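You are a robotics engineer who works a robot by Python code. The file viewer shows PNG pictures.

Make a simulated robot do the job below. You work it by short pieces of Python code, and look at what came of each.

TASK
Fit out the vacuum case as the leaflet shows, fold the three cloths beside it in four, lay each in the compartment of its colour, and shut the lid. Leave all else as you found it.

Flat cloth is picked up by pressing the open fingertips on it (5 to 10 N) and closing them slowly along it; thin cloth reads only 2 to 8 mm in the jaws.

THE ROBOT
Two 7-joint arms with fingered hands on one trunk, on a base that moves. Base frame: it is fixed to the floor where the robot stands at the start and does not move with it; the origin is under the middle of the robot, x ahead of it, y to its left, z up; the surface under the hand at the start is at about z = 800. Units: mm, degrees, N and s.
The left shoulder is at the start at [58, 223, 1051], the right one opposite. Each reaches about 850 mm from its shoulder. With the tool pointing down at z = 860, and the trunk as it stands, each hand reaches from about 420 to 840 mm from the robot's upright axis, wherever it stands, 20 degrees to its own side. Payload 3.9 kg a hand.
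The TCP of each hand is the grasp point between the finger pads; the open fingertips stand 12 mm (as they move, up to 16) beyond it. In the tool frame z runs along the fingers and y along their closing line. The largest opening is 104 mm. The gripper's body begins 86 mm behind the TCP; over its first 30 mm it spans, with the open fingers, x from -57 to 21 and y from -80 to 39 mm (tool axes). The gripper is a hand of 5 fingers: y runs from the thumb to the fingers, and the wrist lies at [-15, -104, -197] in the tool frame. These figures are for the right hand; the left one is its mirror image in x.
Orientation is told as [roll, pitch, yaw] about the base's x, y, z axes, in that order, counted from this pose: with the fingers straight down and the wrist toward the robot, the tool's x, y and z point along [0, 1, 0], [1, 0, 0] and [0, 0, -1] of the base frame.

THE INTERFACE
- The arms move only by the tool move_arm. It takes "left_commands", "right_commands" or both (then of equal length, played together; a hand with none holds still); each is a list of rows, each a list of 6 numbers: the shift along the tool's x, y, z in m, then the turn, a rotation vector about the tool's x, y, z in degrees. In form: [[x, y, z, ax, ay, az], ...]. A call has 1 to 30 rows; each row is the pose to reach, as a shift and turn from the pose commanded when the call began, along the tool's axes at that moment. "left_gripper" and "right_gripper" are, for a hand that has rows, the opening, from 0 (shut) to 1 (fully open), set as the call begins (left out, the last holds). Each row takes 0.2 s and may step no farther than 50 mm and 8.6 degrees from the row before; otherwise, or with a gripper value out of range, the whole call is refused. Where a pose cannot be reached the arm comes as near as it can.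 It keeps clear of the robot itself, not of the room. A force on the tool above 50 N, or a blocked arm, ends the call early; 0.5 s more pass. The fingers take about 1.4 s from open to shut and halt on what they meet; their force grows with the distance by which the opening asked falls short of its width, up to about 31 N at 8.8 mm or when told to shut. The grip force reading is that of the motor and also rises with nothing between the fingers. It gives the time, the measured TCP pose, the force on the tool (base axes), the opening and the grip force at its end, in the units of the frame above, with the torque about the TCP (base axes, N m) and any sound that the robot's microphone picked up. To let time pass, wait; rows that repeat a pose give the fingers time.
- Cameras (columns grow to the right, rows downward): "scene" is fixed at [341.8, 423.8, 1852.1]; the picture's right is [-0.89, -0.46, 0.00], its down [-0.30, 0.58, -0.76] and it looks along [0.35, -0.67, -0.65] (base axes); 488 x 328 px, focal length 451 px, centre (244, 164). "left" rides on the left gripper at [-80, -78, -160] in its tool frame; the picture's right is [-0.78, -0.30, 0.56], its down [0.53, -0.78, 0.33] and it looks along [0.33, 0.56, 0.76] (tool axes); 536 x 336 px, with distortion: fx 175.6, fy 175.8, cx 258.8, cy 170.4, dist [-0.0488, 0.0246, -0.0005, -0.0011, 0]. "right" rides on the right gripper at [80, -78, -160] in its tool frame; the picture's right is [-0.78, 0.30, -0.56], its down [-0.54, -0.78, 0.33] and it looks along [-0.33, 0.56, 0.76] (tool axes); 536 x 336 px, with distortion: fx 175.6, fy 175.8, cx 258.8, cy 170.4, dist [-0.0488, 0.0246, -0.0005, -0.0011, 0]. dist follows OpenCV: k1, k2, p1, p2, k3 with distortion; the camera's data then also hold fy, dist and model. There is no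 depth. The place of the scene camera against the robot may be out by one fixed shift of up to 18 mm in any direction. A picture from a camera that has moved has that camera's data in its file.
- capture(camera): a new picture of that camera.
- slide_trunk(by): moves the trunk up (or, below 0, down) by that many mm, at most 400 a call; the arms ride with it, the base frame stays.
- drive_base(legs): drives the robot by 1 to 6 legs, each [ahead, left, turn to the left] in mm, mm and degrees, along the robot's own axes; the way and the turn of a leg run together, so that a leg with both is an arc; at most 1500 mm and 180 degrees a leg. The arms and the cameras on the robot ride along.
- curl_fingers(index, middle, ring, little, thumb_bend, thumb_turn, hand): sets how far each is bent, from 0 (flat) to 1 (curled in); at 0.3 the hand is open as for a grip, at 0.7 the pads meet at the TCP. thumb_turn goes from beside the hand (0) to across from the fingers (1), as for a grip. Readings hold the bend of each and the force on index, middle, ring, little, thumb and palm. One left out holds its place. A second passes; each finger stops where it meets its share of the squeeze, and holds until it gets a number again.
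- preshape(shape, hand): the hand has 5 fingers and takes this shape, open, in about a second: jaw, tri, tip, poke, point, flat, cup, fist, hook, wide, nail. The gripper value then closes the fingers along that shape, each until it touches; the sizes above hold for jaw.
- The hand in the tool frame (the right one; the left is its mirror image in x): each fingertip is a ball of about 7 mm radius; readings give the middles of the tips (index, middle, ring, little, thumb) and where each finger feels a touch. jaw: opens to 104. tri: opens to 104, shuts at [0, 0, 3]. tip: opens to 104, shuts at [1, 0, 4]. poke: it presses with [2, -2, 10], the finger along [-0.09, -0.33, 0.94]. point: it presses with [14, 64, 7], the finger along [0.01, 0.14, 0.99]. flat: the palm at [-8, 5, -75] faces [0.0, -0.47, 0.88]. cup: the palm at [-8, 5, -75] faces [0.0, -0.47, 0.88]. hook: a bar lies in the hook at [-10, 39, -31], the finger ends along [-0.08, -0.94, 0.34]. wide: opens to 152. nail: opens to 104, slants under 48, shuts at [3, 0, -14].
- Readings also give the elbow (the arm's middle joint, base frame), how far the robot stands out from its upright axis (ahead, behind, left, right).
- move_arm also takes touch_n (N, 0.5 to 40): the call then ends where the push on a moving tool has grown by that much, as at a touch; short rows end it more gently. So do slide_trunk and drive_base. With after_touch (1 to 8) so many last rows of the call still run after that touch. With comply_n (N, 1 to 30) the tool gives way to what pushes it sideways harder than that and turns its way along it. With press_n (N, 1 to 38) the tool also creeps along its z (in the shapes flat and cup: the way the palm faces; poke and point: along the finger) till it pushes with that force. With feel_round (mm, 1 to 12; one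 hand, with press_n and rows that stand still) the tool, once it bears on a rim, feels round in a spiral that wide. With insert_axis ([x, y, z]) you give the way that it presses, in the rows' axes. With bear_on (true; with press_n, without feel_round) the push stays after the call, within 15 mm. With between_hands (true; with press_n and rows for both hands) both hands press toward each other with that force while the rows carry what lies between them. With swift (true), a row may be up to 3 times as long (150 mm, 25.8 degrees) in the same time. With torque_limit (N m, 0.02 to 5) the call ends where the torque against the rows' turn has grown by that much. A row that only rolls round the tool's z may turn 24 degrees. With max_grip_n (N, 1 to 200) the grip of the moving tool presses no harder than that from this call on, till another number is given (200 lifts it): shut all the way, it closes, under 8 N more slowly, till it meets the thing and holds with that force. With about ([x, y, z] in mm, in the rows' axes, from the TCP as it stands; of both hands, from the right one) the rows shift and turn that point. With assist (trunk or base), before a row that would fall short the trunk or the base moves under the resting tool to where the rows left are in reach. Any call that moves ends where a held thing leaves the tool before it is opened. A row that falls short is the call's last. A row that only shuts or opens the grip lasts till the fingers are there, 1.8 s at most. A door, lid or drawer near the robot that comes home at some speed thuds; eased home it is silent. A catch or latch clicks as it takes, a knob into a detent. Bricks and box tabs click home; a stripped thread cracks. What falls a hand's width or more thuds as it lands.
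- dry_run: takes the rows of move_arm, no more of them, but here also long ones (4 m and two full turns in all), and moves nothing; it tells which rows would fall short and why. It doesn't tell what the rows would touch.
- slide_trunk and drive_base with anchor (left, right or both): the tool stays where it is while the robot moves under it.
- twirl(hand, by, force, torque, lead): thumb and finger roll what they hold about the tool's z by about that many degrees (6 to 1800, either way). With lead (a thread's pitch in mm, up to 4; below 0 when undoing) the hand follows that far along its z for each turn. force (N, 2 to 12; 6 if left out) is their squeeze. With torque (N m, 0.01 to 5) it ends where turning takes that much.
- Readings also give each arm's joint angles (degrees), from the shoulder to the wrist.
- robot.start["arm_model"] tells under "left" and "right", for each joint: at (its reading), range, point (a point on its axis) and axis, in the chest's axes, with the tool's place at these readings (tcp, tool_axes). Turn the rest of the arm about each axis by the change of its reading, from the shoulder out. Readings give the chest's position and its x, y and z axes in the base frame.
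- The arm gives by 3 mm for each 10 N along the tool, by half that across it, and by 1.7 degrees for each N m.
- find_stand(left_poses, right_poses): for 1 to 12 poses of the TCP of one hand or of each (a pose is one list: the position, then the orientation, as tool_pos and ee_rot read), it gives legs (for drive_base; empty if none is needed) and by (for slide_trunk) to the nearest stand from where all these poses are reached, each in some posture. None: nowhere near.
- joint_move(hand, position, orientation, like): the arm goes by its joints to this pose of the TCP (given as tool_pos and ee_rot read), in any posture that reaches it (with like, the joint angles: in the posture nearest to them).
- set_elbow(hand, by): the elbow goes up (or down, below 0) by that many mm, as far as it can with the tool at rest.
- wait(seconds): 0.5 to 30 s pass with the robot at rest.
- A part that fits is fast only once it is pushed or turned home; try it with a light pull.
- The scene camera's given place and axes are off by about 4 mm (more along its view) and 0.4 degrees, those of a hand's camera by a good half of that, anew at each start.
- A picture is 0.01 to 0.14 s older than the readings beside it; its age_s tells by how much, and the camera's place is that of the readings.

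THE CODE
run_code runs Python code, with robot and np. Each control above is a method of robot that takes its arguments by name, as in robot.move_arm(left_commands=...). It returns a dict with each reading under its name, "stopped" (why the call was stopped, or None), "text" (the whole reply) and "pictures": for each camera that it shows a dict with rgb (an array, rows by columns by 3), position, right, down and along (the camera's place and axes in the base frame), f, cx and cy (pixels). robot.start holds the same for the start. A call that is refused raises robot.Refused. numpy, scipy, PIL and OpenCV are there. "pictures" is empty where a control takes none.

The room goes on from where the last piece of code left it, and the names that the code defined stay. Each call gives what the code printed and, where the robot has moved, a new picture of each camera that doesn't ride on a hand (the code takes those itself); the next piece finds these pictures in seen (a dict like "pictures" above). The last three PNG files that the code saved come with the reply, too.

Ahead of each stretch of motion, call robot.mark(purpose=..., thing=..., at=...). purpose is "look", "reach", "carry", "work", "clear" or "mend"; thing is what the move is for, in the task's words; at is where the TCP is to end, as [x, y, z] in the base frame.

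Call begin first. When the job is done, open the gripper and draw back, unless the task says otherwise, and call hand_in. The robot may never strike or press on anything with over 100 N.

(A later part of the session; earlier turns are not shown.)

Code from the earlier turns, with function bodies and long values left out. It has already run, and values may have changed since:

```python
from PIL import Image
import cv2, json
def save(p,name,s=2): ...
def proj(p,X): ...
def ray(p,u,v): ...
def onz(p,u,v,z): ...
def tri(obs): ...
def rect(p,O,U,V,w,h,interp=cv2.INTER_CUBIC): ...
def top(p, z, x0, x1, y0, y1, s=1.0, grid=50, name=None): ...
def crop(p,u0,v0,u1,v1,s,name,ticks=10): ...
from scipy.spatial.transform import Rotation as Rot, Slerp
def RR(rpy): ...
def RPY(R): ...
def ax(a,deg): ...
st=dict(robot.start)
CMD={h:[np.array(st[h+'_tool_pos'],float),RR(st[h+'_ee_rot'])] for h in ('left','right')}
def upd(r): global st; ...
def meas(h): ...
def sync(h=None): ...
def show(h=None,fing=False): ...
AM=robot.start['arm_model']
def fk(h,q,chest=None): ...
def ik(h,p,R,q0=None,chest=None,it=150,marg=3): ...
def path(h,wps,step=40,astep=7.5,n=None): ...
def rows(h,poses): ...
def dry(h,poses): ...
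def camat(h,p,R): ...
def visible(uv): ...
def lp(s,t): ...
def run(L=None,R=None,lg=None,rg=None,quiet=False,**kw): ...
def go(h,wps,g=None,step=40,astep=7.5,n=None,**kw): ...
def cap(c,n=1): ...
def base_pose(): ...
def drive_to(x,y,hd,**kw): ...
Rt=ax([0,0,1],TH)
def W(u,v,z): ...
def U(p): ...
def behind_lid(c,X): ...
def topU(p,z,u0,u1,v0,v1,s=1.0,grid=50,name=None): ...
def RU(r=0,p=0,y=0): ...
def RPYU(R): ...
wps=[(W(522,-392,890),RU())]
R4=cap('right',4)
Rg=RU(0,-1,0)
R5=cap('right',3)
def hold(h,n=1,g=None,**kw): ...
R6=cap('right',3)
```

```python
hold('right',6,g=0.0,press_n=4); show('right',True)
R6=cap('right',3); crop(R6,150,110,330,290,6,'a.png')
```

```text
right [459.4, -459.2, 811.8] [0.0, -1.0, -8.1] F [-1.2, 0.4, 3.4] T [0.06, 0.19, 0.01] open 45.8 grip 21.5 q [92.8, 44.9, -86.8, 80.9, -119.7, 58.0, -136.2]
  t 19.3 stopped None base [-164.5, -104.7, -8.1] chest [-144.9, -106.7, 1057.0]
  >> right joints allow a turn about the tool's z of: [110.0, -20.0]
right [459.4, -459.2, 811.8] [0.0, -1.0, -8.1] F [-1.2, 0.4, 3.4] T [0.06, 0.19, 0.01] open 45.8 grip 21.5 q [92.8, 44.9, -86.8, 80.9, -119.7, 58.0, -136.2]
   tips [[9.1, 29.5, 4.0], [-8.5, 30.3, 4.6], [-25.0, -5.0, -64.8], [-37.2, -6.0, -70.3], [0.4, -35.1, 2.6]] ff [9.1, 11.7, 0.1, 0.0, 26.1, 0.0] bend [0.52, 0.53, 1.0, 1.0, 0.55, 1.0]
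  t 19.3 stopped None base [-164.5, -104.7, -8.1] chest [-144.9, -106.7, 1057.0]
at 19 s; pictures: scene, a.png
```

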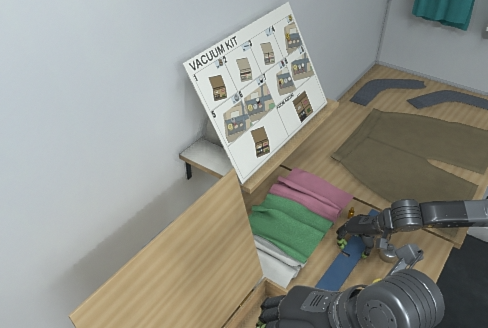

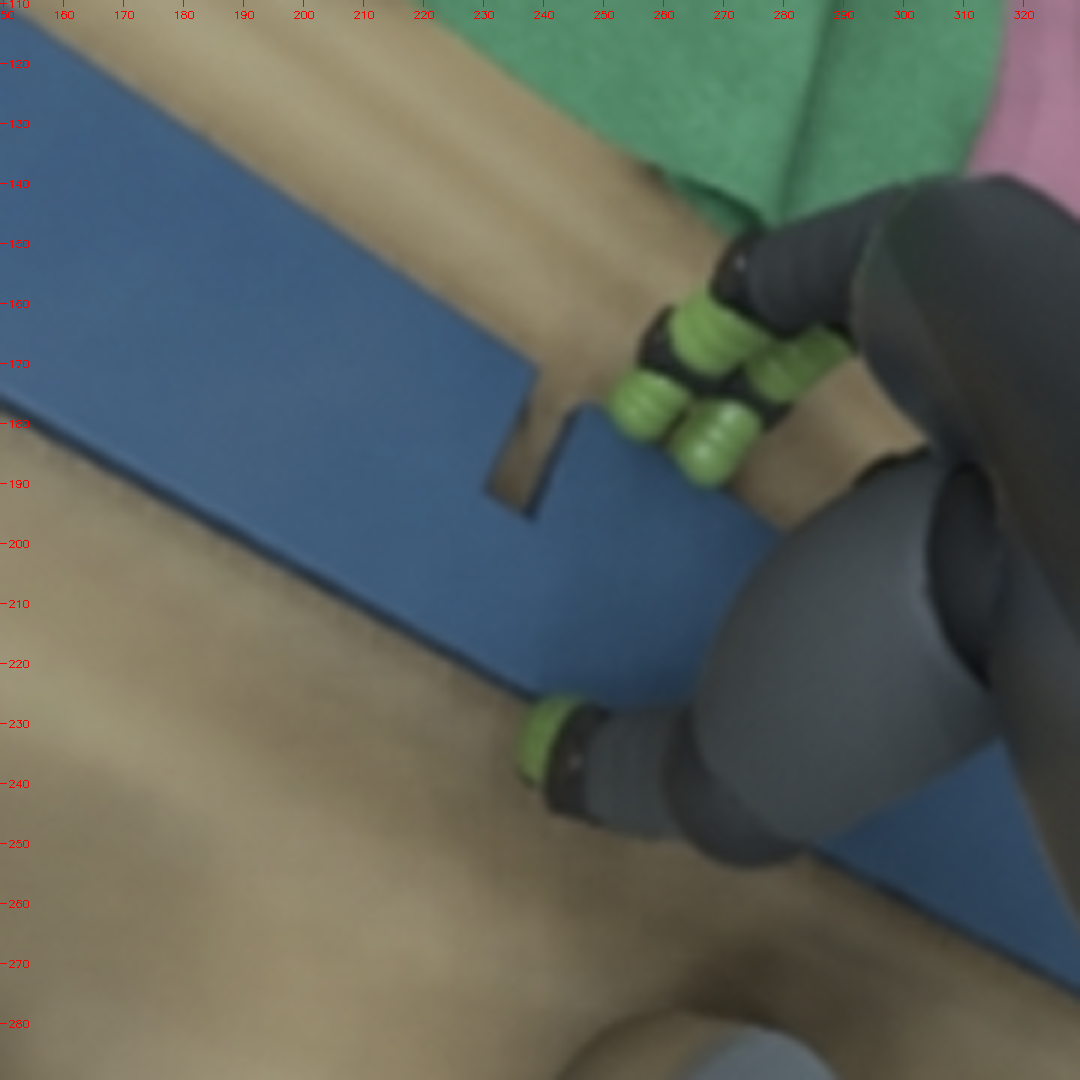

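```python
robot.mark(purpose='carry',thing='long divider',at=list(W(521,-389,832)))
go('right',[(CMD['right'][0]+[0,0,20],None)],step=5); show('right',True)
R7=cap('right',3); save(R7,'a.png',2)
```

```text
right [458.8, -459.9, 829.0] [-0.1, -1.0, -8.1] F [-0.8, 0.1, -2.4] T [-0.02, -0.02, 0.01] open 45.5 grip 22.5 q [94.4, 45.2, -86.2, 81.6, -118.9, 59.8, -136.7]
  t 20.6 stopped None base [-164.5, -104.7, -8.1] chest [-144.4, -108.2, 1057.3]
  >> right joints allow a turn about the tool's z of: [100.0, -20.0]
right [458.8, -459.9, 829.0] [-0.1, -1.0, -8.1] F [-0.8, 0.1, -2.4] T [-0.02, -0.02, 0.01] open 45.5 grip 22.5 q [94.4, 45.2, -86.2, 81.6, -118.9, 59.8, -136.7]
   tips [[9.1, 29.5, 4.0], [-8.5, 30.3, 4.6], [-25.0, -5.0, -66.6], [-36.9, -4.7, -71.3], [0.4, -35.1, 2.6]] ff [9.1, 12.5, 0.0, 0.0, 21.4, 0.0] bend [0.52, 0.53, 1.0, 1.0, 0.55, 1.0]
  t 20.6 stopped None base [-164.5, -104.7, -8.1] chest [-144.4, -108.2, 1057.3]
at 21 s; pictures: scene, a.png
```

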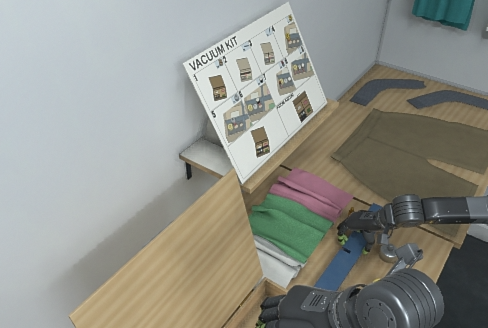

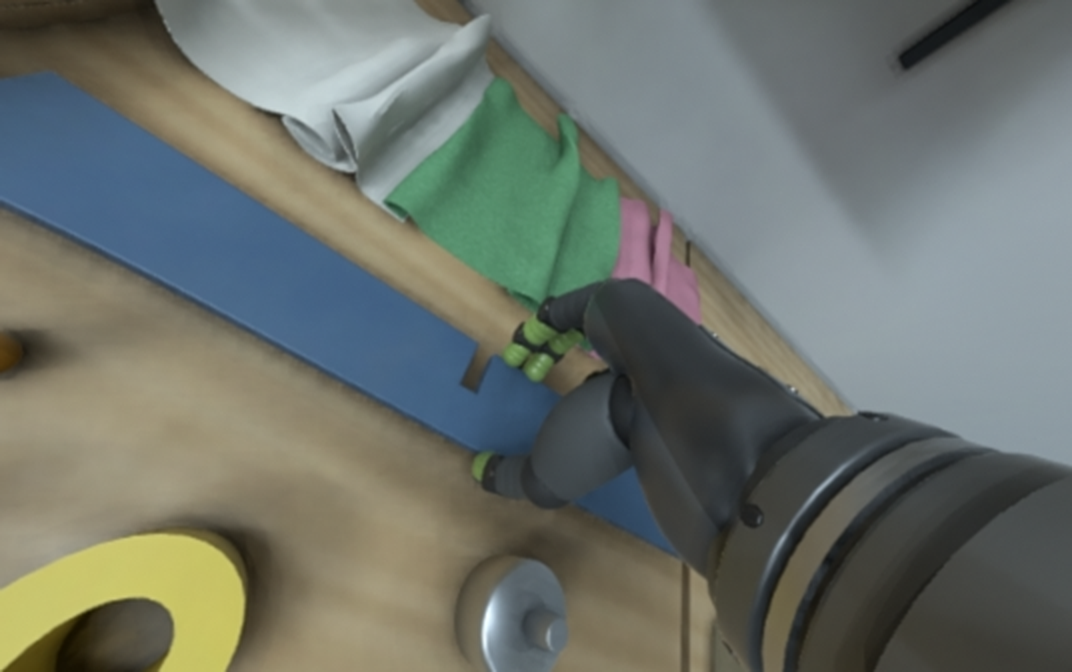

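```python
a=cv2.resize(np.vstack([R6['rgb'],R7['rgb']]),None,fx=2,fy=2,interpolation=cv2.INTER_CUBIC); Image.fromarray(a).save('a.png')
topU(R7,823,440,620,-620,-100,2.6,name='b.png',grid=20)
```

```text
at 21 s; pictures: a.png, b.png
```

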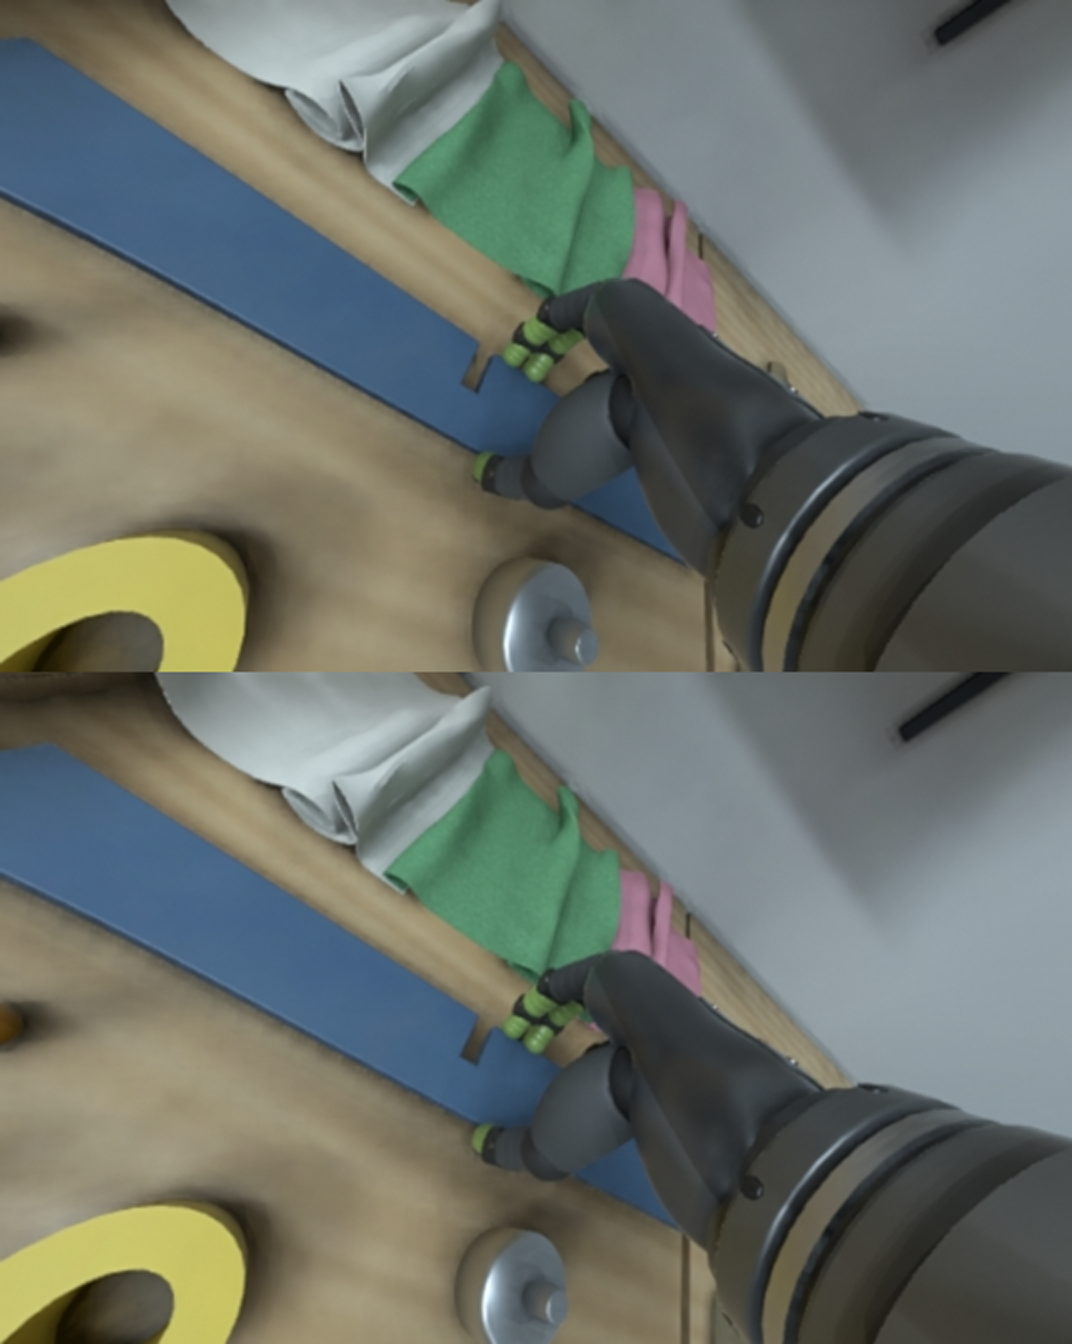

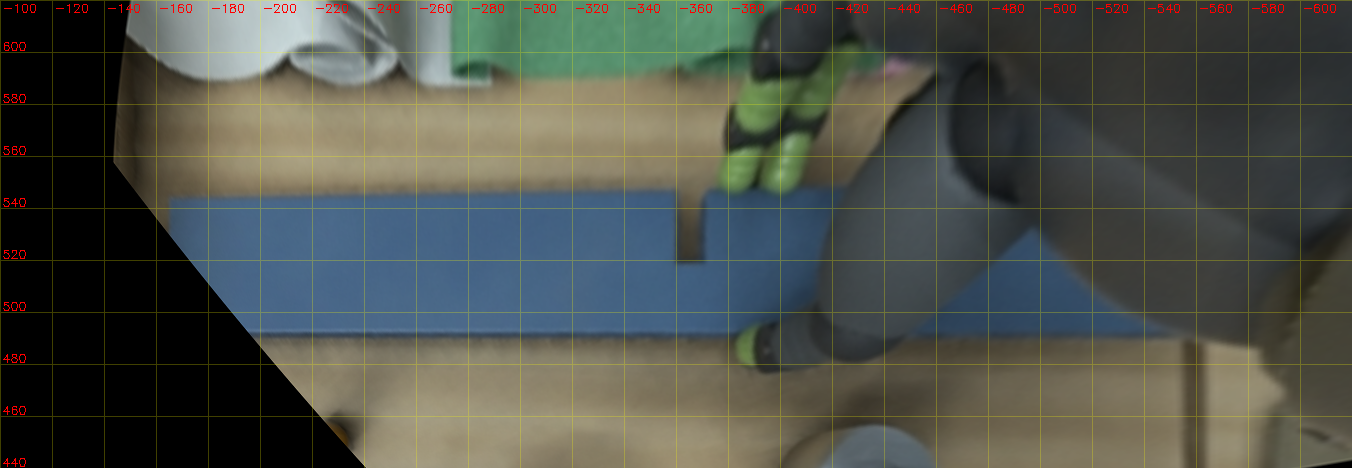

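```python
go('right',[(CMD['right'][0]+[0,0,17],None)],step=5); show('right',True)
R8=cap('right',3)
topU(R8,st['right_tool_pos'][2]-6,440,620,-620,-100,2.6,name='b.png',grid=20)
```

```text
right [458.1, -459.9, 847.3] [-0.1, -1.0, -8.2] F [0.7, 0.5, -1.1] T [-0.05, 0.02, -0.03] open 45.5 grip 22.1 q [96.0, 45.3, -85.5, 81.9, -117.7, 61.6, -137.4]
  t 21.7 stopped None base [-164.5, -104.7, -8.1] chest [-144.5, -108.2, 1057.3]
  >> right joints allow a turn about the tool's z of: [110.0, -20.0]
right [458.1, -459.9, 847.3] [-0.1, -1.0, -8.2] F [0.7, 0.5, -1.1] T [-0.05, 0.02, -0.03] open 45.5 grip 22.1 q [96.0, 45.3, -85.5, 81.9, -117.7, 61.6, -137.4]
   tips [[9.1, 29.5, 4.0], [-8.5, 30.3, 4.6], [-25.0, -5.0, -66.6], [-36.9, -4.7, -71.3], [0.4, -35.1, 2.6]] ff [9.1, 12.4, 0.1, 0.0, 21.4, 0.0] bend [0.52, 0.53, 1.0, 1.0, 0.55, 1.0]
  t 21.7 stopped None base [-164.5, -104.7, -8.1] chest [-144.5, -108.2, 1057.3]
at 22 s; pictures: scene, b.png
```

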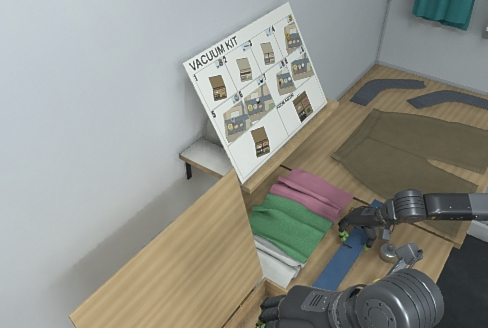

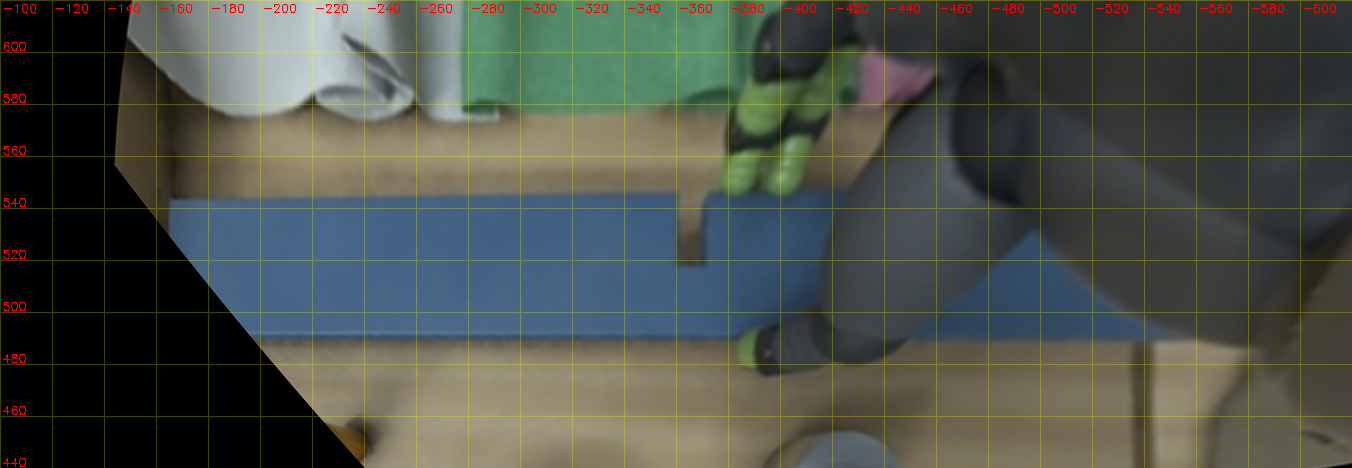

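```python
def track(h,poses,q0=None):
    q=q0; worst=0
    for p,R in poses:
        q,e=ik(h,p,R,q); worst=max(worst,e)
    return q.round(),round(worst,1),U(fk(h,q)[2][3]).round()
for pr in(-90,-80,-70):
  for (u,z) in((520,1030),(540,1010)):
    wr=[(W(521,-385,920),RU(0,-5,0)),(W(u,-180,z),RU(0,pr,0))]
    wl=[(W(u+10,-120,z+70),RU(0,pr+90,0)),(W(u,-120,z+12),RU(0,pr+90,0))]
    print(pr,u,z,track('right',path('right',wr)),track('left',path('left',wl)))
wr=[(W(521,-385,920),RU(0,-5,0)),(W(520,-180,1030),RU(0,-85,0))]
print(dry('right',path('right',wr)))
print(dry('left',path('left',[(W(530,-120,1100),RU(0,5,0)),(W(525,-120,1040),RU(0,5,0))])))
```

```text
-90 520 1030 (array([ 130.,   -7., -144.,   95., -161.,  104.,  -33.]), np.float64(64.5), array([ 198., -301., 1200.])) (array([107.,   3., -61.,  55.,  51., -92.,  44.]), np.float64(0.1), array([ 233.,   94., 1101.]))
-90 540 1010 (array([ 126.,   -7., -144.,   89., -161.,  101.,  -34.]), np.float64(71.6), array([ 207., -298., 1180.])) (array([105.,   1., -62.,  50.,  49., -88.,  41.]), np.float64(0.3), array([ 234.,   84., 1094.]))
-80 520 1030 (array([ 133.,   -3., -144.,   99., -161.,   95.,  -35.]), np.float64(45.6), array([ 190., -319., 1219.])) (array([119., -17., -60.,   5.,  58., -88.,  21.]), np.float64(12.1), array([ 197.,  -17., 1162.]))
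-80 540 1010 (array([ 129.,   -4., -144.,   93., -161.,   93.,  -36.]), np.float64(52.1), array([ 200., -316., 1200.])) (array([116., -17., -61.,   5.,  57., -84.,  21.]), np.float64(15.8), array([ 202.,  -15., 1150.]))
-70 520 1030 (array([ 137.,    0., -144.,  102., -161.,   85.,  -37.]), np.float64(27.1), array([ 179., -341., 1238.])) (array([116., -12., -63.,  15.,  63., -94.,  25.]), np.float64(34.4), array([ 210.,   12., 1151.]))
-70 540 1010 (array([ 133.,   -1., -144.,   96., -161.,   84.,  -38.]), np.float64(33.0), array([ 192., -336., 1218.])) (array([116., -15., -64.,   5.,  63., -89.,  20.]), np.float64(41.8), array([ 205.,   -9., 1149.]))
right hand would fall short: row 7, 8, 9, 10, 11, 12, 13 (row 7: joint 5 at its end (1 is at the shoulder); short by 7.0 mm and 2.0 degrees; another posture of the arm reaches the last pose; with assist the robot looks for a place from which the rows are in reach)
right fingertips at the last pose, as now bent (base frame): [[496.0, -247.0, 1057.0], [494.0, -263.0, 1057.0], [419.0, -269.0, 1028.0], [413.0, -280.0, 1029.0], [489.0, -254.0, 992.0]]
every row is in reach
left fingertips at the last pose, as now bent (base frame): [[558.0, -207.0, 1032.0], [562.0, -190.0, 1031.0], [565.0, -173.0, 1035.0], [566.0, -158.0, 1054.0], [444.0, -184.0, 1043.0]]
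at 22 s; pictures: scene
```

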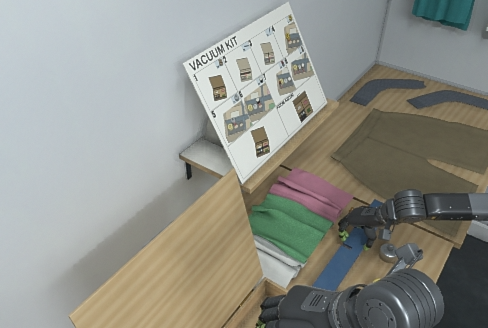

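```python
def ikfix(h,p,R,q0,j,val,it=60,chest=None):
    q=np.array(q0,float); q[j]=val; free=[i for i in range(7) if i!=j]
    for i in range(it):
        pp,Rr,pts,axs=fk(h,q,chest)
        e=np.r_[p-pp,Rot.from_matrix(R@Rr.T).as_rotvec()*200]
        if np.linalg.norm(e)<0.2: break
        J=np.vstack([np.cross(axs,pp-pts).T,axs.T*200])[:,free]
        dq=np.degrees(J.T@np.linalg.solve(J@J.T+25*np.eye(6),e)); dq*=min(1,15/max(np.abs(dq).max(),1e-9)); q[free]+=dq
    return (q+180)%360-180,np.linalg.norm(e)
def scan(h,p,R,chest=None,js=range(-140,21,20)):
    for j3 in js:
        q,e=ikfix(h,p,R,[90,30,j3,70,30,-50,0],2,j3,chest=chest)
        if q[5]>0: q=q+[0,0,0,0,180,-2*q[5],180]; q=(q+180)%360-180
        q2=(q+[0,0,0,0,180,-2*q[5],180]+180)%360-180
        qa,ea=ikfix(h,p,R,q,2,j3,chest=chest); qb,eb=ikfix(h,p,R,q2,2,j3,chest=chest)
        print('  ',qa.round(),round(ea,1),qb[4:].round(),round(eb,1),'elbow',U(fk(h,qa,chest)[2][3]).round())
for pr,z,v in((-45,980,-280),(-65,1010,-230),(-85,1030,-180)):
    print(pr); scan('right',W(520,v,z),RU(0,pr,0))
```

```text
-45
   [ 136.   29. -140.  108.   13.  -59.  126.] 0.0 [-167.   59.  -54.] 0.2 elbow [ 155. -497. 1212.]
   [ 122.   39. -120.  108.   11.  -62.  108.] 0.0 [-169.   62.  -72.] 0.2 elbow [ 160. -542. 1144.]
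   [ 107.   43. -100.  108.    9.  -64.   93.] 0.0 [-171.   64.  -87.] 0.2 elbow [ 162. -559. 1079.]
   [ 91.  43. -80. 108.   7. -66.  80.] 0.0 [-173.   66. -100.] 0.2 elbow [ 161. -559. 1016.]
   [ 76.  39. -60. 108.   4. -67.  66.] 0.0 [-176.   67. -114.] 0.2 elbow [ 158. -541.  952.]
   [ 62.  29. -40. 108.  -0. -68.  48.] 0.0 [ 180.   68. -132.] 0.2 elbow [ 150. -497.  883.]
   [ 51.  11. -20. 108.  -5. -67.  24.] 0.0 [ 175.   67. -156.] 0.2 elbow [ 137. -409.  822.]
   [ 47. -13.   0. 108. -10. -63.  -4.] 0.0 [170.  63. 176.] 0.0 elbow [ 118. -278.  809.]
   [ 51. -35.  20. 108. -13. -58. -32.] 0.0 [167.  58. 148.] 0.2 elbow [ 104. -169.  859.]
-65
   [ 130.   19. -140.  107.   -2.  -81.  137.] 0.0 [178.  81. -43.] 0.2 elbow [ 188. -448. 1196.]
   [ 116.   30. -120.  108.  -11.  -79.  118.] 0.2 [169.  79. -62.] 0.0 elbow [ 193. -501. 1122.]
   [ 100.   35. -100.  108.  -18.  -75.  103.] 0.2 [162.  75. -77.] 0.2 elbow [ 189. -523. 1049.]
   [ 84.  35. -80. 107. -23. -70.  89.] 0.0 [157.  70. -91.] 0.2 elbow [ 179. -523.  979.]
   [ 68.  30. -60. 107. -27. -64.  75.] 0.0 [ 153.   64. -105.] 0.2 elbow [ 164. -501.  908.]
   [ 54.  19. -40. 107. -30. -55.  56.] 0.0 [ 150.   55. -124.] 0.2 elbow [ 139. -448.  838.]
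   [ 43.   1. -20. 107. -28. -43.  29.] 0.0 [ 152.   43. -151.] 0.2 elbow [ 105. -347.  788.]
   [ 38. -24.   0. 107. -13. -33. -13.] 0.0 [167.  33. 167.] 0.2 elbow [  71. -216.  799.]
   [ 43. -45.  20. 107.   8. -33. -55.] 0.0 [-172.   33.  125.] 0.2 elbow [  54. -123.  864.]
-85
   [ 121.    9. -140.   97.  -14.  -99.  139.] 0.1 [166.  99. -41.] 0.2 elbow [ 219. -390. 1154.]
   [ 107.   20. -120.   97.  -31.  -92.  122.] 0.0 [149.  92. -58.] 0.2 elbow [ 222. -447. 1083.]
   [  92.   25. -100.   97.  -43.  -83.  109.] 0.0 [137.  83. -71.] 0.0 elbow [ 212. -472. 1009.]
   [ 77.  25. -80.  97. -53. -72.  99.] 0.1 [127.  72. -81.] 0.0 elbow [ 192. -472.  937.]
   [ 62.  20. -60.  97. -62. -58.  90.] 0.0 [118.  58. -90.] 0.2 elbow [ 164. -447.  868.]
   [ 49.   9. -40.  97. -71. -41.  80.] 0.0 [ 109.   41. -100.] 0.2 elbow [ 126. -390.  808.]
   [ 38.  -9. -20.  97. -80. -20.  69.] 0.0 [ 100.   20. -111.] 0.2 elbow [  81. -295.  777.]
   [  34.  -30.    0.   97.   75.   -4. -105.] 0.2 [-104.    4.   74.] 0.1 elbow [  46. -186.  802.]
   [  38.  -48.   20.   97.   79.  -23. -125.] 0.0 [-101.   23.   55.] 0.2 elbow [  34. -113.  863.]
at 22 s; pictures: none, as the robot has not moved
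```

```python
def margin(h,q):
    rg=np.array(AM[h]['range']); return np.minimum(q-rg[:,0],rg[:,1]-q).min()
rng=np.random.default_rng(1); res=[]
qr0=st['right_joint angles']; ql0=st['left_joint angles']
import time; t0=time.time()
while time.time()-t0<40:
    rp=[rng.uniform(-50,30),rng.uniform(-90,-25),rng.uniform(-10,70)]
    Rr=RU(*rp); pr=W(rng.uniform(380,560),rng.uniform(-260,-60),rng.uniform(950,1150))
    Rl=Rr@ax([1,0,0],90)
    if (Rl[:,2]@Rr[:,1])>0: Rl=Rr@ax([1,0,0],-90)
    pl=pr+Rr@[60,12,9]
    ends=[U(pr+Rr@[x,0,9]) for x in(237,-187)]
    if min(e[2] for e in ends)<920 or max(e[0] for e in ends)>630: continue
    q,e=ik('right',pr,Rr,qr0,it=30,marg=6)
    if e>1: continue
    q2,e2=ik('left',pl,Rl,ql0,it=30,marg=6)
    if e2>1: continue
    ang=np.degrees(Rot.from_matrix(Rr@RU().T).magnitude())+np.degrees(Rot.from_matrix(Rl@RU().T).magnitude())
    res.append((round(ang),np.round(rp),U(pr).round(),RPYU(Rl).round(),q.round(),q2.round()))
res.sort(key=lambda r:r[0]); print(len(res))
for r in res[:14]: print(*r)
```

```text
250
90 [ -5. -52.   3.] [ 405. -217. 1015.] [-4. 38. -4.] [ 147.   16. -139.  130. -158.   84.  -45.] [ 114.  -10.  -73.   25.   86. -108.   36.]
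91 [ -0. -61.  -5.] [ 447.  -87. 1011.] [-0. 29. -5.] [ 129.   -3. -126.  105. -158.   98.  -51.] [ 109.    8.  -64.   42.   72. -108.   26.]
91 [ -9. -48.   2.] [417. -64. 957.] [ -8.  41. -10.] [ 116.   -0. -112.  105. -158.  101.  -69.] [ 104.   13.  -70.   44.   85. -109.   27.]
91 [ -6. -72.   1.] [ 410.  -86. 1045.] [-2. 18. -5.] [ 136.   -8. -131.  111. -158.  108.  -44.] [ 108.   20.  -62.   71.   74. -107.   42.]
92 [-11. -61.   2.] [ 392. -124. 1135.] [ -6.  29. -11.] [ 130.   12. -101.  116. -158.  107.  -81.] [ 127.    6.  -81.   37.  100. -109.   29.]
92 [ -3. -55.  -7.] [ 420. -116. 1038.] [ -2.  35. -11.] [ 124.    7. -110.  112. -158.  105.  -68.] [ 116.    2.  -76.   31.   87. -109.   22.]
92 [ -7. -76.  -1.] [ 384.  -81. 1134.] [-2. 14. -8.] [ 145.   -6. -122.  113. -154.  109.  -53.] [ 121.   20.  -65.   68.   82. -109.   40.]
92 [-14. -44.   9.] [ 405.  -68. 1062.] [-14.  44. -11.] [ 113.    6.  -89.  107. -158.  103.  -97.] [ 122.   10. -101.   31.  121. -109.   24.]
92 [  2. -73. -10.] [ 444. -138. 1125.] [ 1. 17. -7.] [ 144.    2. -130.  111. -158.   98.  -48.] [ 122.   -2.  -60.   32.   67. -107.   23.]
93 [-21. -58.  16.] [ 411. -161. 1082.] [-13.  30.  -9.] [ 140.   15. -122.  123. -158.   93.  -68.] [ 114.    5.  -63.   44.   85. -108.   39.]
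93 [ -6. -78.  -3.] [ 393. -133. 1076.] [-1. 12. -9.] [ 149.  -14. -140.  118. -146.  109.  -29.] [ 111.   15.  -60.   73.   72. -107.   45.]
94 [-22. -60.  11.] [444. -91. 989.] [-12.  28. -14.] [ 127.   -5. -127.  104. -158.  101.  -60.] [ 101.   12.  -53.   48.   71. -105.   26.]
94 [ -4. -57. -10.] [ 415. -176. 1014.] [ -3.  33. -15.] [ 127.   11. -120.  119. -158.  108.  -59.] [ 112.   -6.  -67.   29.   78. -107.   22.]
94 [-10. -46.  20.] [ 385. -143. 1011.] [-10.  43.   5.] [ 143.   17. -129.  129. -158.   75.  -57.] [ 109.   15.  -74.   59.   99. -108.   61.]
at 22 s; pictures: none, as the robot has not moved
```

```python
def hpose(u,v,z,rp):
    Rr=RU(*rp); pr=W(u,v,z); Rd=Rr@ax([0,1,0],-3.6)   # divider frame (sag of the +x end toward +z)
    Rl=Rd@ax([1,0,0],90)
    if (Rl[:,2]@Rr[:,1])>0: Rl=Rd@ax([1,0,0],-90)
    pl=pr+Rr@[0,-2.5,9.5]+Rd@[60,14,0]
    return pr,Rr,pl,Rl
for c in [(430,-110,1010,(0,-62,0)),(420,-120,1030,(-5,-65,0)),(410,-100,1000,(-6,-62,3)),(400,-130,1060,(-6,-72,0))]:
    pr,Rr,pl,Rl=hpose(*c); print(c,U(pl).round(),RPYU(Rl).round())
    print(dry('right',path('right',[(W(510,-380,930),RU(0,-5,0)),(W(450,-260,990),RU(0,-25,0)),(pr,Rr)])).split('\n')[0])
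    print(dry('left',path('left',[(pl-Rl[:,2]*60,Rl),(pl,Rl)])).split('\n')[0])
```

```text
(430, -110, 1010, (0, -62, 0)) [ 447.  -50. 1014.] [-2. 28. -4.]
every row is in reach
every row is in reach
(420, -120, 1030, (-5, -65, 0)) [ 442.  -62. 1033.] [-4. 25. -9.]
every row is in reach
every row is in reach
(410, -100, 1000, (-6, -62, 3)) [ 430.  -41. 1001.] [-5. 28. -8.]
every row is in reach
every row is in reach
(400, -130, 1060, (-6, -72, 0)) [ 422.  -72. 1065.] [ -3.  18. -10.]
every row is in reach
every row is in reach
at 22 s; pictures: scene
```

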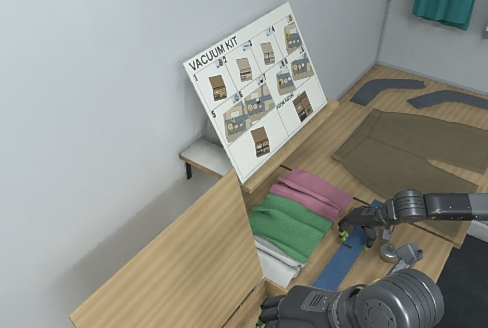

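```python
pr,Rr,pl,Rl=hpose(430,-110,1010,(0,-62,0)); pl=pl+Rl[:,0]*4
robot.mark(purpose='carry',thing='long divider',at=list(pr))
PR=path('right',[(W(515,-388,925),RU(0,-3,0),20),(W(455,-260,990),RU(0,-25,0)),(pr,Rr)],step=25,astep=4)
pre=pl-Rl[:,2]*60
PL=path('left',[(pre,Rl)],n=len(PR))
print(len(PR))
run(L=PL,R=PR,lg=0.38)
show('right',True)
R9=cap('right',3); L9=cap('left',3); save(R9,'a.png'); save(L9,'b.png')
```

```text
21
left [463.6, -112.4, 1066.7] [-1.8, 28.0, -11.9] F [-0.2, 0.5, 0.1] T [-0.02, 0.0, 0.0] open 40.2 grip 0.0 q [119.1, -0.6, -72.1, 23.3, 79.7, -105.9, 21.6]
right [408.8, -171.3, 1007.9] [-0.1, -61.9, -8.0] F [-0.8, -0.4, -1.6] T [-0.06, 0.02, 0.01] open 44.6 grip 21.7 q [131.8, 2.5, -129.7, 115.2, -163.8, 97.9, -46.2]
  t 27.3 stopped None base [-164.5, -104.7, -8.1] chest [-145.6, -107.4, 1058.2]
  >> left joints allow a turn about the tool's z of: [20.0, -10.0] | right joints allow a turn about the tool's z of: [290.0, -20.0]
right [408.8, -171.3, 1007.9] [-0.1, -61.9, -8.0] F [-0.8, -0.4, -1.6] T [-0.06, 0.02, 0.01] open 44.6 grip 21.7 q [131.8, 2.5, -129.7, 115.2, -163.8, 97.9, -46.2]
   tips [[9.1, 29.5, 4.0], [-8.5, 30.3, 4.6], [-25.2, -4.1, -65.2], [-36.9, -4.7, -71.3], [0.4, -35.1, 2.6]] ff [9.4, 11.1, 0.0, 0.0, 21.6, 0.0] bend [0.52, 0.53, 1.0, 1.0, 0.54, 1.0]
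  t 27.3 stopped None base [-164.5, -104.7, -8.1] chest [-145.6, -107.4, 1058.2]
at 27 s; pictures: scene, a.png, b.png
```

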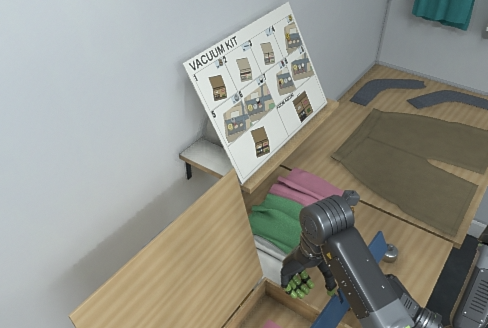

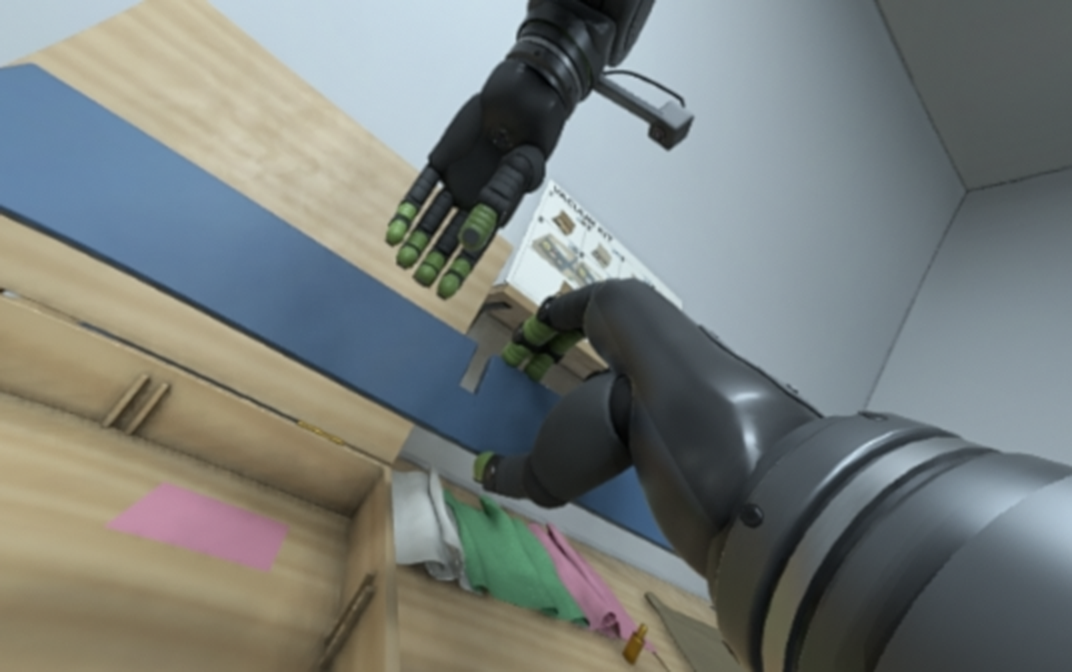

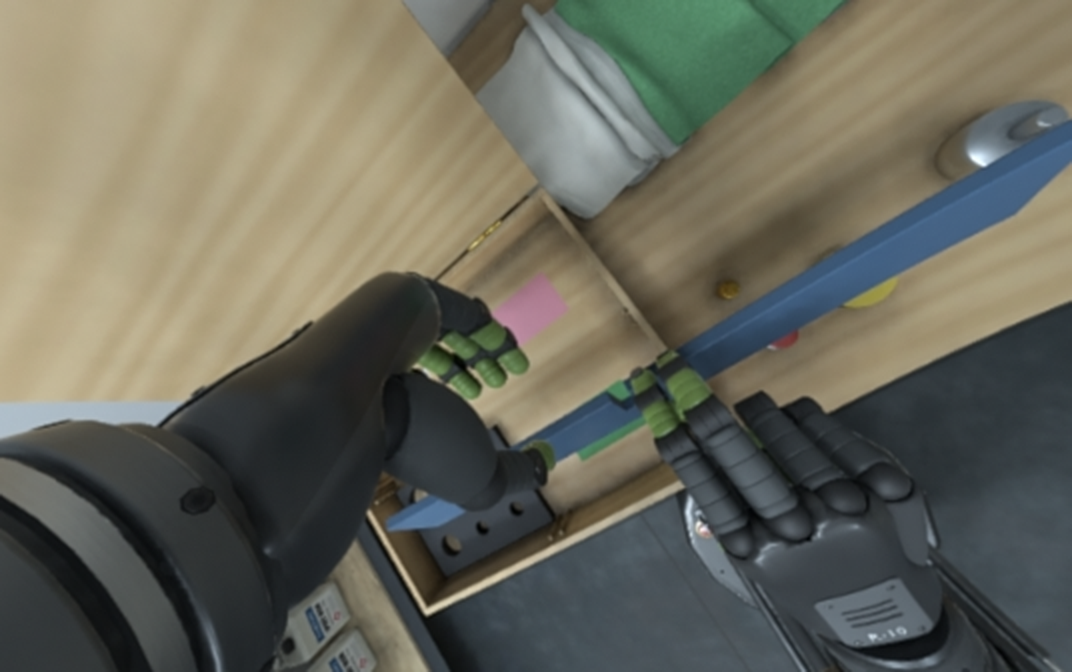

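```python
from scipy.optimize import least_squares
from scipy.ndimage import map_coordinates
def blue(p):
    a=p['rgb'].astype(float); return (a[...,2]-a[...,0])/(a[...,2]+a[...,0]+8)
def box_edges(dims):
    h=np.array(dims)/2; E=[]
    for k in range(3):
        i,j=[m for m in range(3) if m!=k]
        for si in(-1,1):
            for sj in(-1,1):
                a=np.zeros(3); a[i]=si*h[i]; a[j]=sj*h[j]; b=a.copy(); a[k]=-h[k]; b[k]=h[k]
                n1=np.zeros(3); n1[i]=si; n2=np.zeros(3); n2[j]=sj
                E.append((a,b,n1,n2))
    return E
def sil_obs(p,o,Rm,dims,rad=5):
    B=blue(p); rgb=p['rgb'].astype(float); c=Rm.T@(p['position']-o); out=[]
    for a,b,n1,n2 in box_edges(dims):
        if ((c-a)@n1>0)==((c-a)@n2>0): continue
        Ln=np.linalg.norm(b-a); t=(b-a)/Ln
        for s in np.arange(2,Ln-1.9,4.0):
            X=a+t*s; uv=proj(p,o+Rm@X); uv2=proj(p,o+Rm@(X+t)); 
            if np.isnan(uv).any() or not(rad<uv[0]<p['rgb'].shape[1]-1-rad and rad<uv[1]<p['rgb'].shape[0]-1-rad): continue
            d=uv2-uv; d/=np.linalg.norm(d); n=np.array([-d[1],d[0]])
            if (proj(p,o+Rm@(X+(n1+n2)*.5))-uv)@n<0: n=-n
            ss=np.arange(-rad,rad+.01,.25); q=uv+ss[:,None]*n
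            bl=map_coordinates(B,[q[:,1],q[:,0]],order=1)
            col=np.stack([map_coordinates(rgb[...,k],[q[:,1],q[:,0]],order=1) for k in range(3)],-1)
            if bl.max()<0.2 or bl[-1]>0.02 or col[-1].mean()<60 or (col[-1,1]>col[-1,0]*1.08): continue
            k=np.where(bl>0.18)[0][-1]; k0=max(0,k-6); k1=min(len(ss)-1,k+9)
            lum=col[:,0]; mid=(lum[k0]+lum[k1])/2
            if lum[k1]-lum[k0]<25: continue
            kk=k0+np.argmax(lum[k0:k1+1]>mid); f=(mid-lum[kk-1])/(lum[kk]-lum[kk-1]+1e-9)
            out.append((p,X,uv+n*(ss[kk-1]+.25*f),n))
    return out
def fit_box(pics,o,Rm,dims,rads=(7,5,4),prior=(0.05,0.3)):
    o0,R0_=o.copy(),Rm.copy()
    for rad in rads:
        obs=[sil_obs(p,o,Rm,dims,rad) for p in pics]
        G=[(p,np.array([x[1] for x in ob]),np.array([x[2] for x in ob]),np.array([x[3] for x in ob])) for p,ob in zip(pics,obs) if ob]
        def f(x):
            o2=o0+x[:3]; R2=R0_@Rot.from_rotvec(np.radians(x[3:])).as_matrix()
            return np.concatenate([((proj(p,o2+X@R2.T)-uv)*n).sum(1) for p,X,uv,n in G]+[x[:3]*prior[0],x[3:]*prior[1]])
        x0=np.r_[o-o0,np.degrees(Rot.from_matrix(R0_.T@Rm).as_rotvec())]
        s=least_squares(f,x0,loss='soft_l1',f_scale=0.4); o=o0+s.x[:3]; Rm=R0_@Rot.from_rotvec(np.radians(s.x[3:])).as_matrix()
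    print('fit',s.x.round(2),'n',[len(b) for b in obs],'med res',np.median(np.abs(s.fun)).round(2))
    return o,Rm
def overlay(p,segs,name,s=3,box=None,col=(255,0,0)):
    u0,v0,u1,v1=box or (0,0,p['rgb'].shape[1],p['rgb'].shape[0])
    im=cv2.resize(p['rgb'][v0:v1,u0:u1],None,fx=s,fy=s,interpolation=cv2.INTER_CUBIC)
    for a,b in segs:
        X=np.linspace(a,b,20); uv=(proj(p,X)-[u0,v0]+.5)*s-.5
        if np.isnan(uv).any() or np.abs(uv).max()>2e4: continue
        cv2.polylines(im,[np.round(uv*16).astype(np.int32)],False,col,1,cv2.LINE_AA,4)
    if name: Image.fromarray(im).save(name)
    return im
def box_segs(o,Rm,dims): return [(o+Rm@a,o+Rm@b) for a,b,_,_ in box_edges(dims)]
DL=(424,55,8)
p,Rm=meas('right'); o=p+Rm@[25,-2.5,10.5]; Rd=Rm@ax([0,1,0],-2.5)
o1,Rd1=fit_box([R9,L9],o,Rd,DL)
overlay(R9,box_segs(o1,Rd1,DL),'a.png'); overlay(L9,box_segs(o1,Rd1,DL),'b.png')
print(Rm.T@(o1-p)); pl_,Rl_=meas('left'); print('in left',Rl_.T@(o1-pl_),(Rl_.T@Rd1).round(3))
```

```text
fit [-0.19 -4.93  0.85  0.97  0.25  0.38] n [79, 106] med res 0.18
[20.0936257  -1.51363304 10.54950466]
in left [-45.98411569   0.34170279  75.05346337] [[ 1.    -0.006  0.019]
 [-0.019  0.018  1.   ]
 [-0.006 -1.     0.018]]
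at 27 s; pictures: a.png, b.png
```

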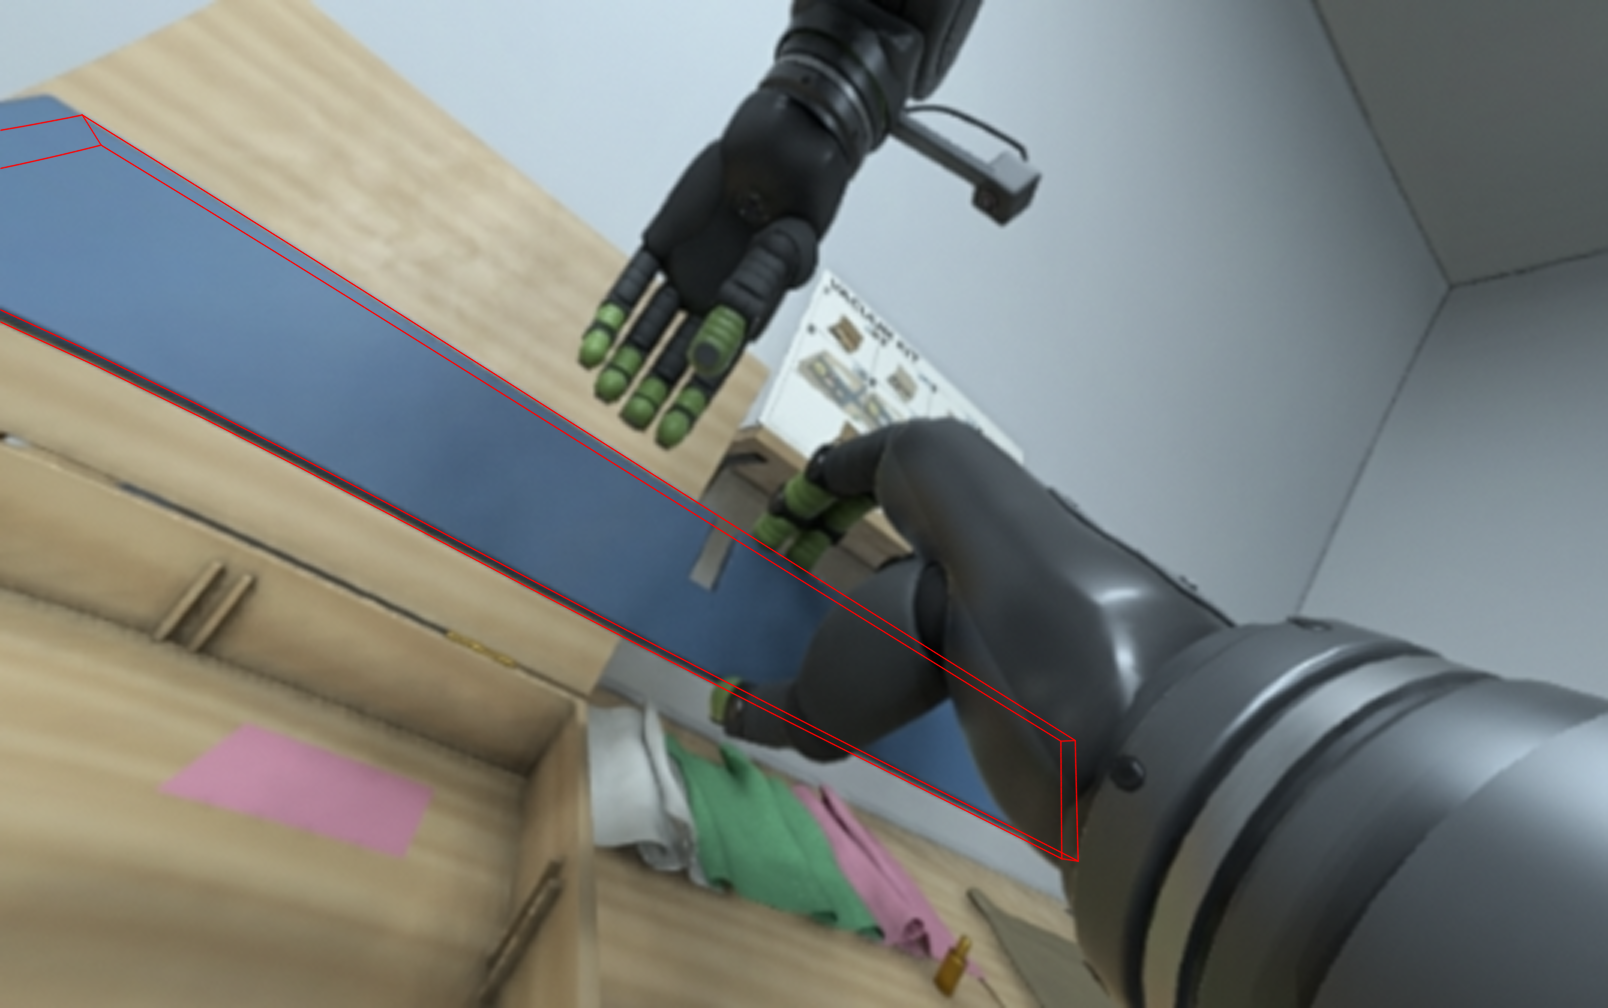

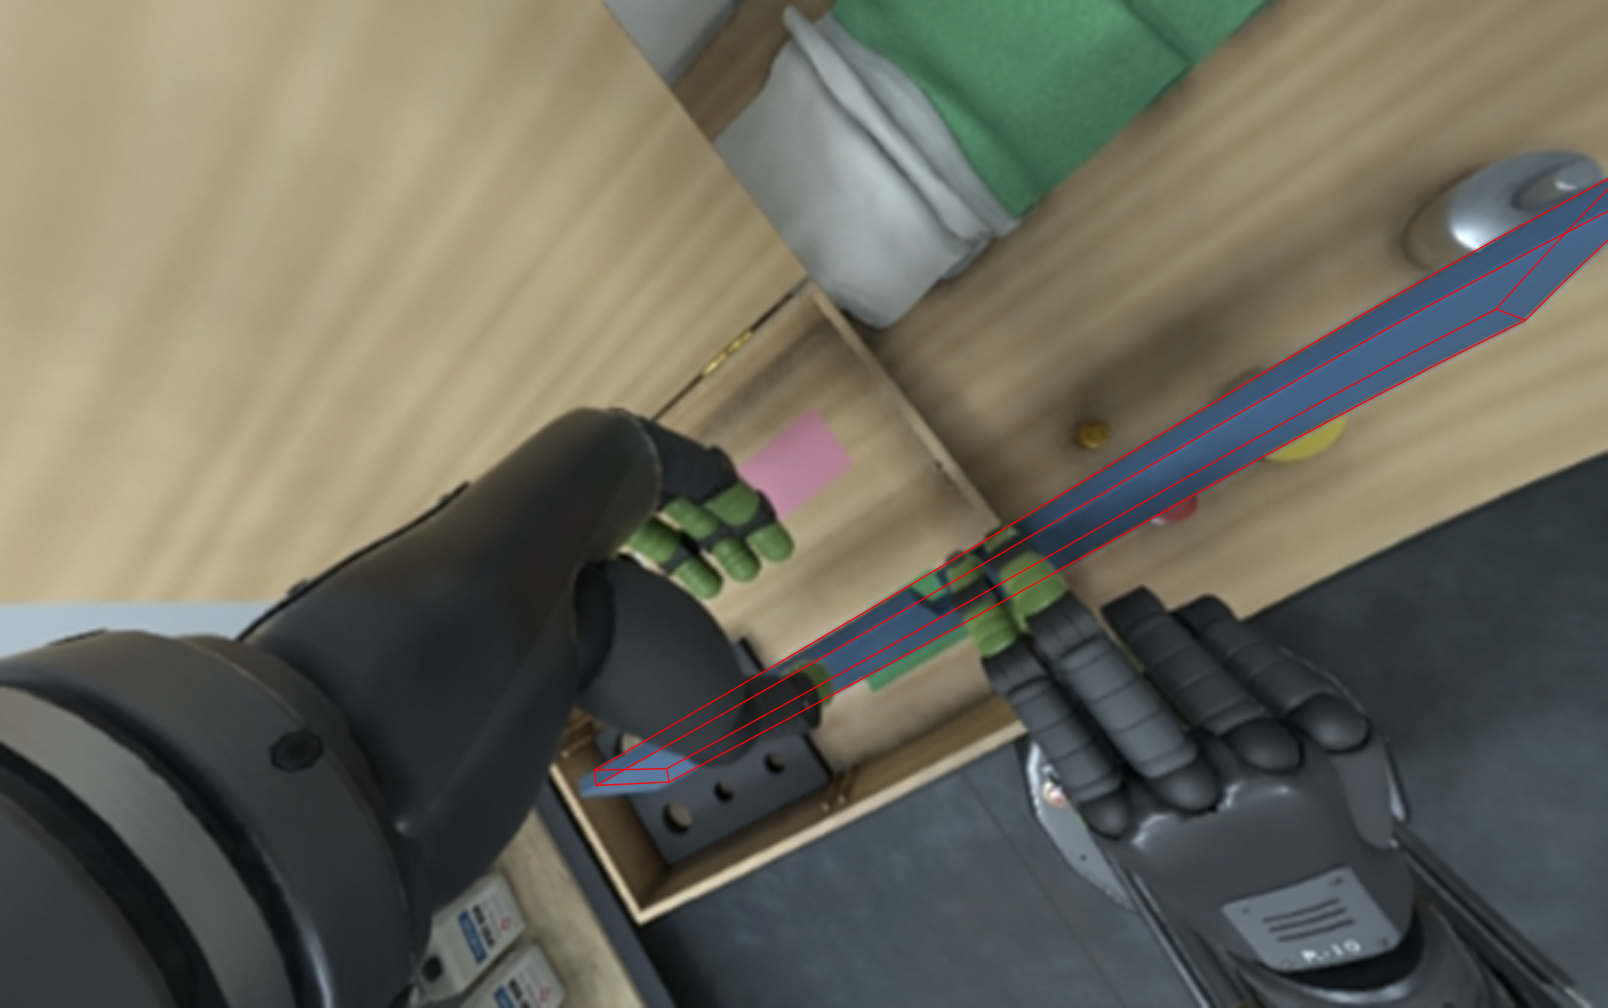

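```python
pl_,Rl_=CMD['left']
Rl2=Rl_@ax([0,0,1],-1.0)
tg=pl_+Rl_@[-5,0,61]
robot.mark(purpose='reach',thing='long divider',at=list(tg))
go('left',[(tg,Rl2)],step=16,g=0.3)
hold('left',1,g=0.0,max_grip_n=200)
show(None,True)
```

```text
left [435.2, -113.3, 1014.5] [-1.7, 28.0, -11.4] F [-0.6, 0.0, 1.0] T [0.01, 0.0, -0.02] open 31.5 grip 0.0 q [112.1, 12.1, -75.0, 53.4, 84.7, -103.5, 38.9]
  t 29.3 stopped None base [-164.5, -104.7, -8.1] chest [-144.5, -107.8, 1057.9]
  >> left joints allow a turn about the tool's z of: [70.0, -50.0]
left [435.0, -113.0, 1014.4] [-1.6, 28.1, -11.6] F [-1.7, 0.7, 0.5] T [-0.04, 0.03, -0.12] open 2.8 grip 31.4 q [112.1, 12.1, -75.0, 53.4, 84.7, -103.5, 38.8]
  t 31.1 stopped None base [-164.5, -104.7, -8.1] chest [-144.5, -107.8, 1057.9]
  >> left joints allow a turn about the tool's z of: [70.0, -50.0]
left [435.0, -113.0, 1014.4] [-1.6, 28.1, -11.6] F [-1.7, 0.7, 0.5] T [-0.04, 0.03, -0.12] open 2.8 grip 31.4 q [112.1, 12.1, -75.0, 53.4, 84.7, -103.5, 38.8]
   tips [[-5.2, 6.1, 4.2], [10.9, 6.4, 4.0], [28.3, 5.7, 0.9], [42.6, 4.7, -12.1], [-0.3, -11.6, 3.3]] ff [9.4, 5.1, 2.8, 1.4, 20.6, 0.1] bend [0.7, 0.7, 0.7, 0.71, 0.67, 1.0]
right [409.0, -171.5, 1007.9] [-0.2, -61.9, -7.9] F [1.6, -0.5, -1.6] T [-0.04, 0.04, 0.05] open 44.6 grip 21.9 q [131.6, 2.5, -129.8, 115.1, -163.8, 97.8, -46.1]
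   tips [[9.1, 29.5, 4.0], [-8.5, 30.3, 4.6], [-25.2, -4.1, -65.2], [-36.9, -4.7, -71.3], [-0.1, -34.7, 3.0]] ff [9.5, 10.9, 0.0, 0.0, 21.4, 0.0] bend [0.53, 0.53, 1.0, 1.0, 0.53, 1.0]
  t 31.1 stopped None base [-164.5, -104.7, -8.1] chest [-144.5, -107.8, 1057.9]
at 31 s; pictures: scene
```

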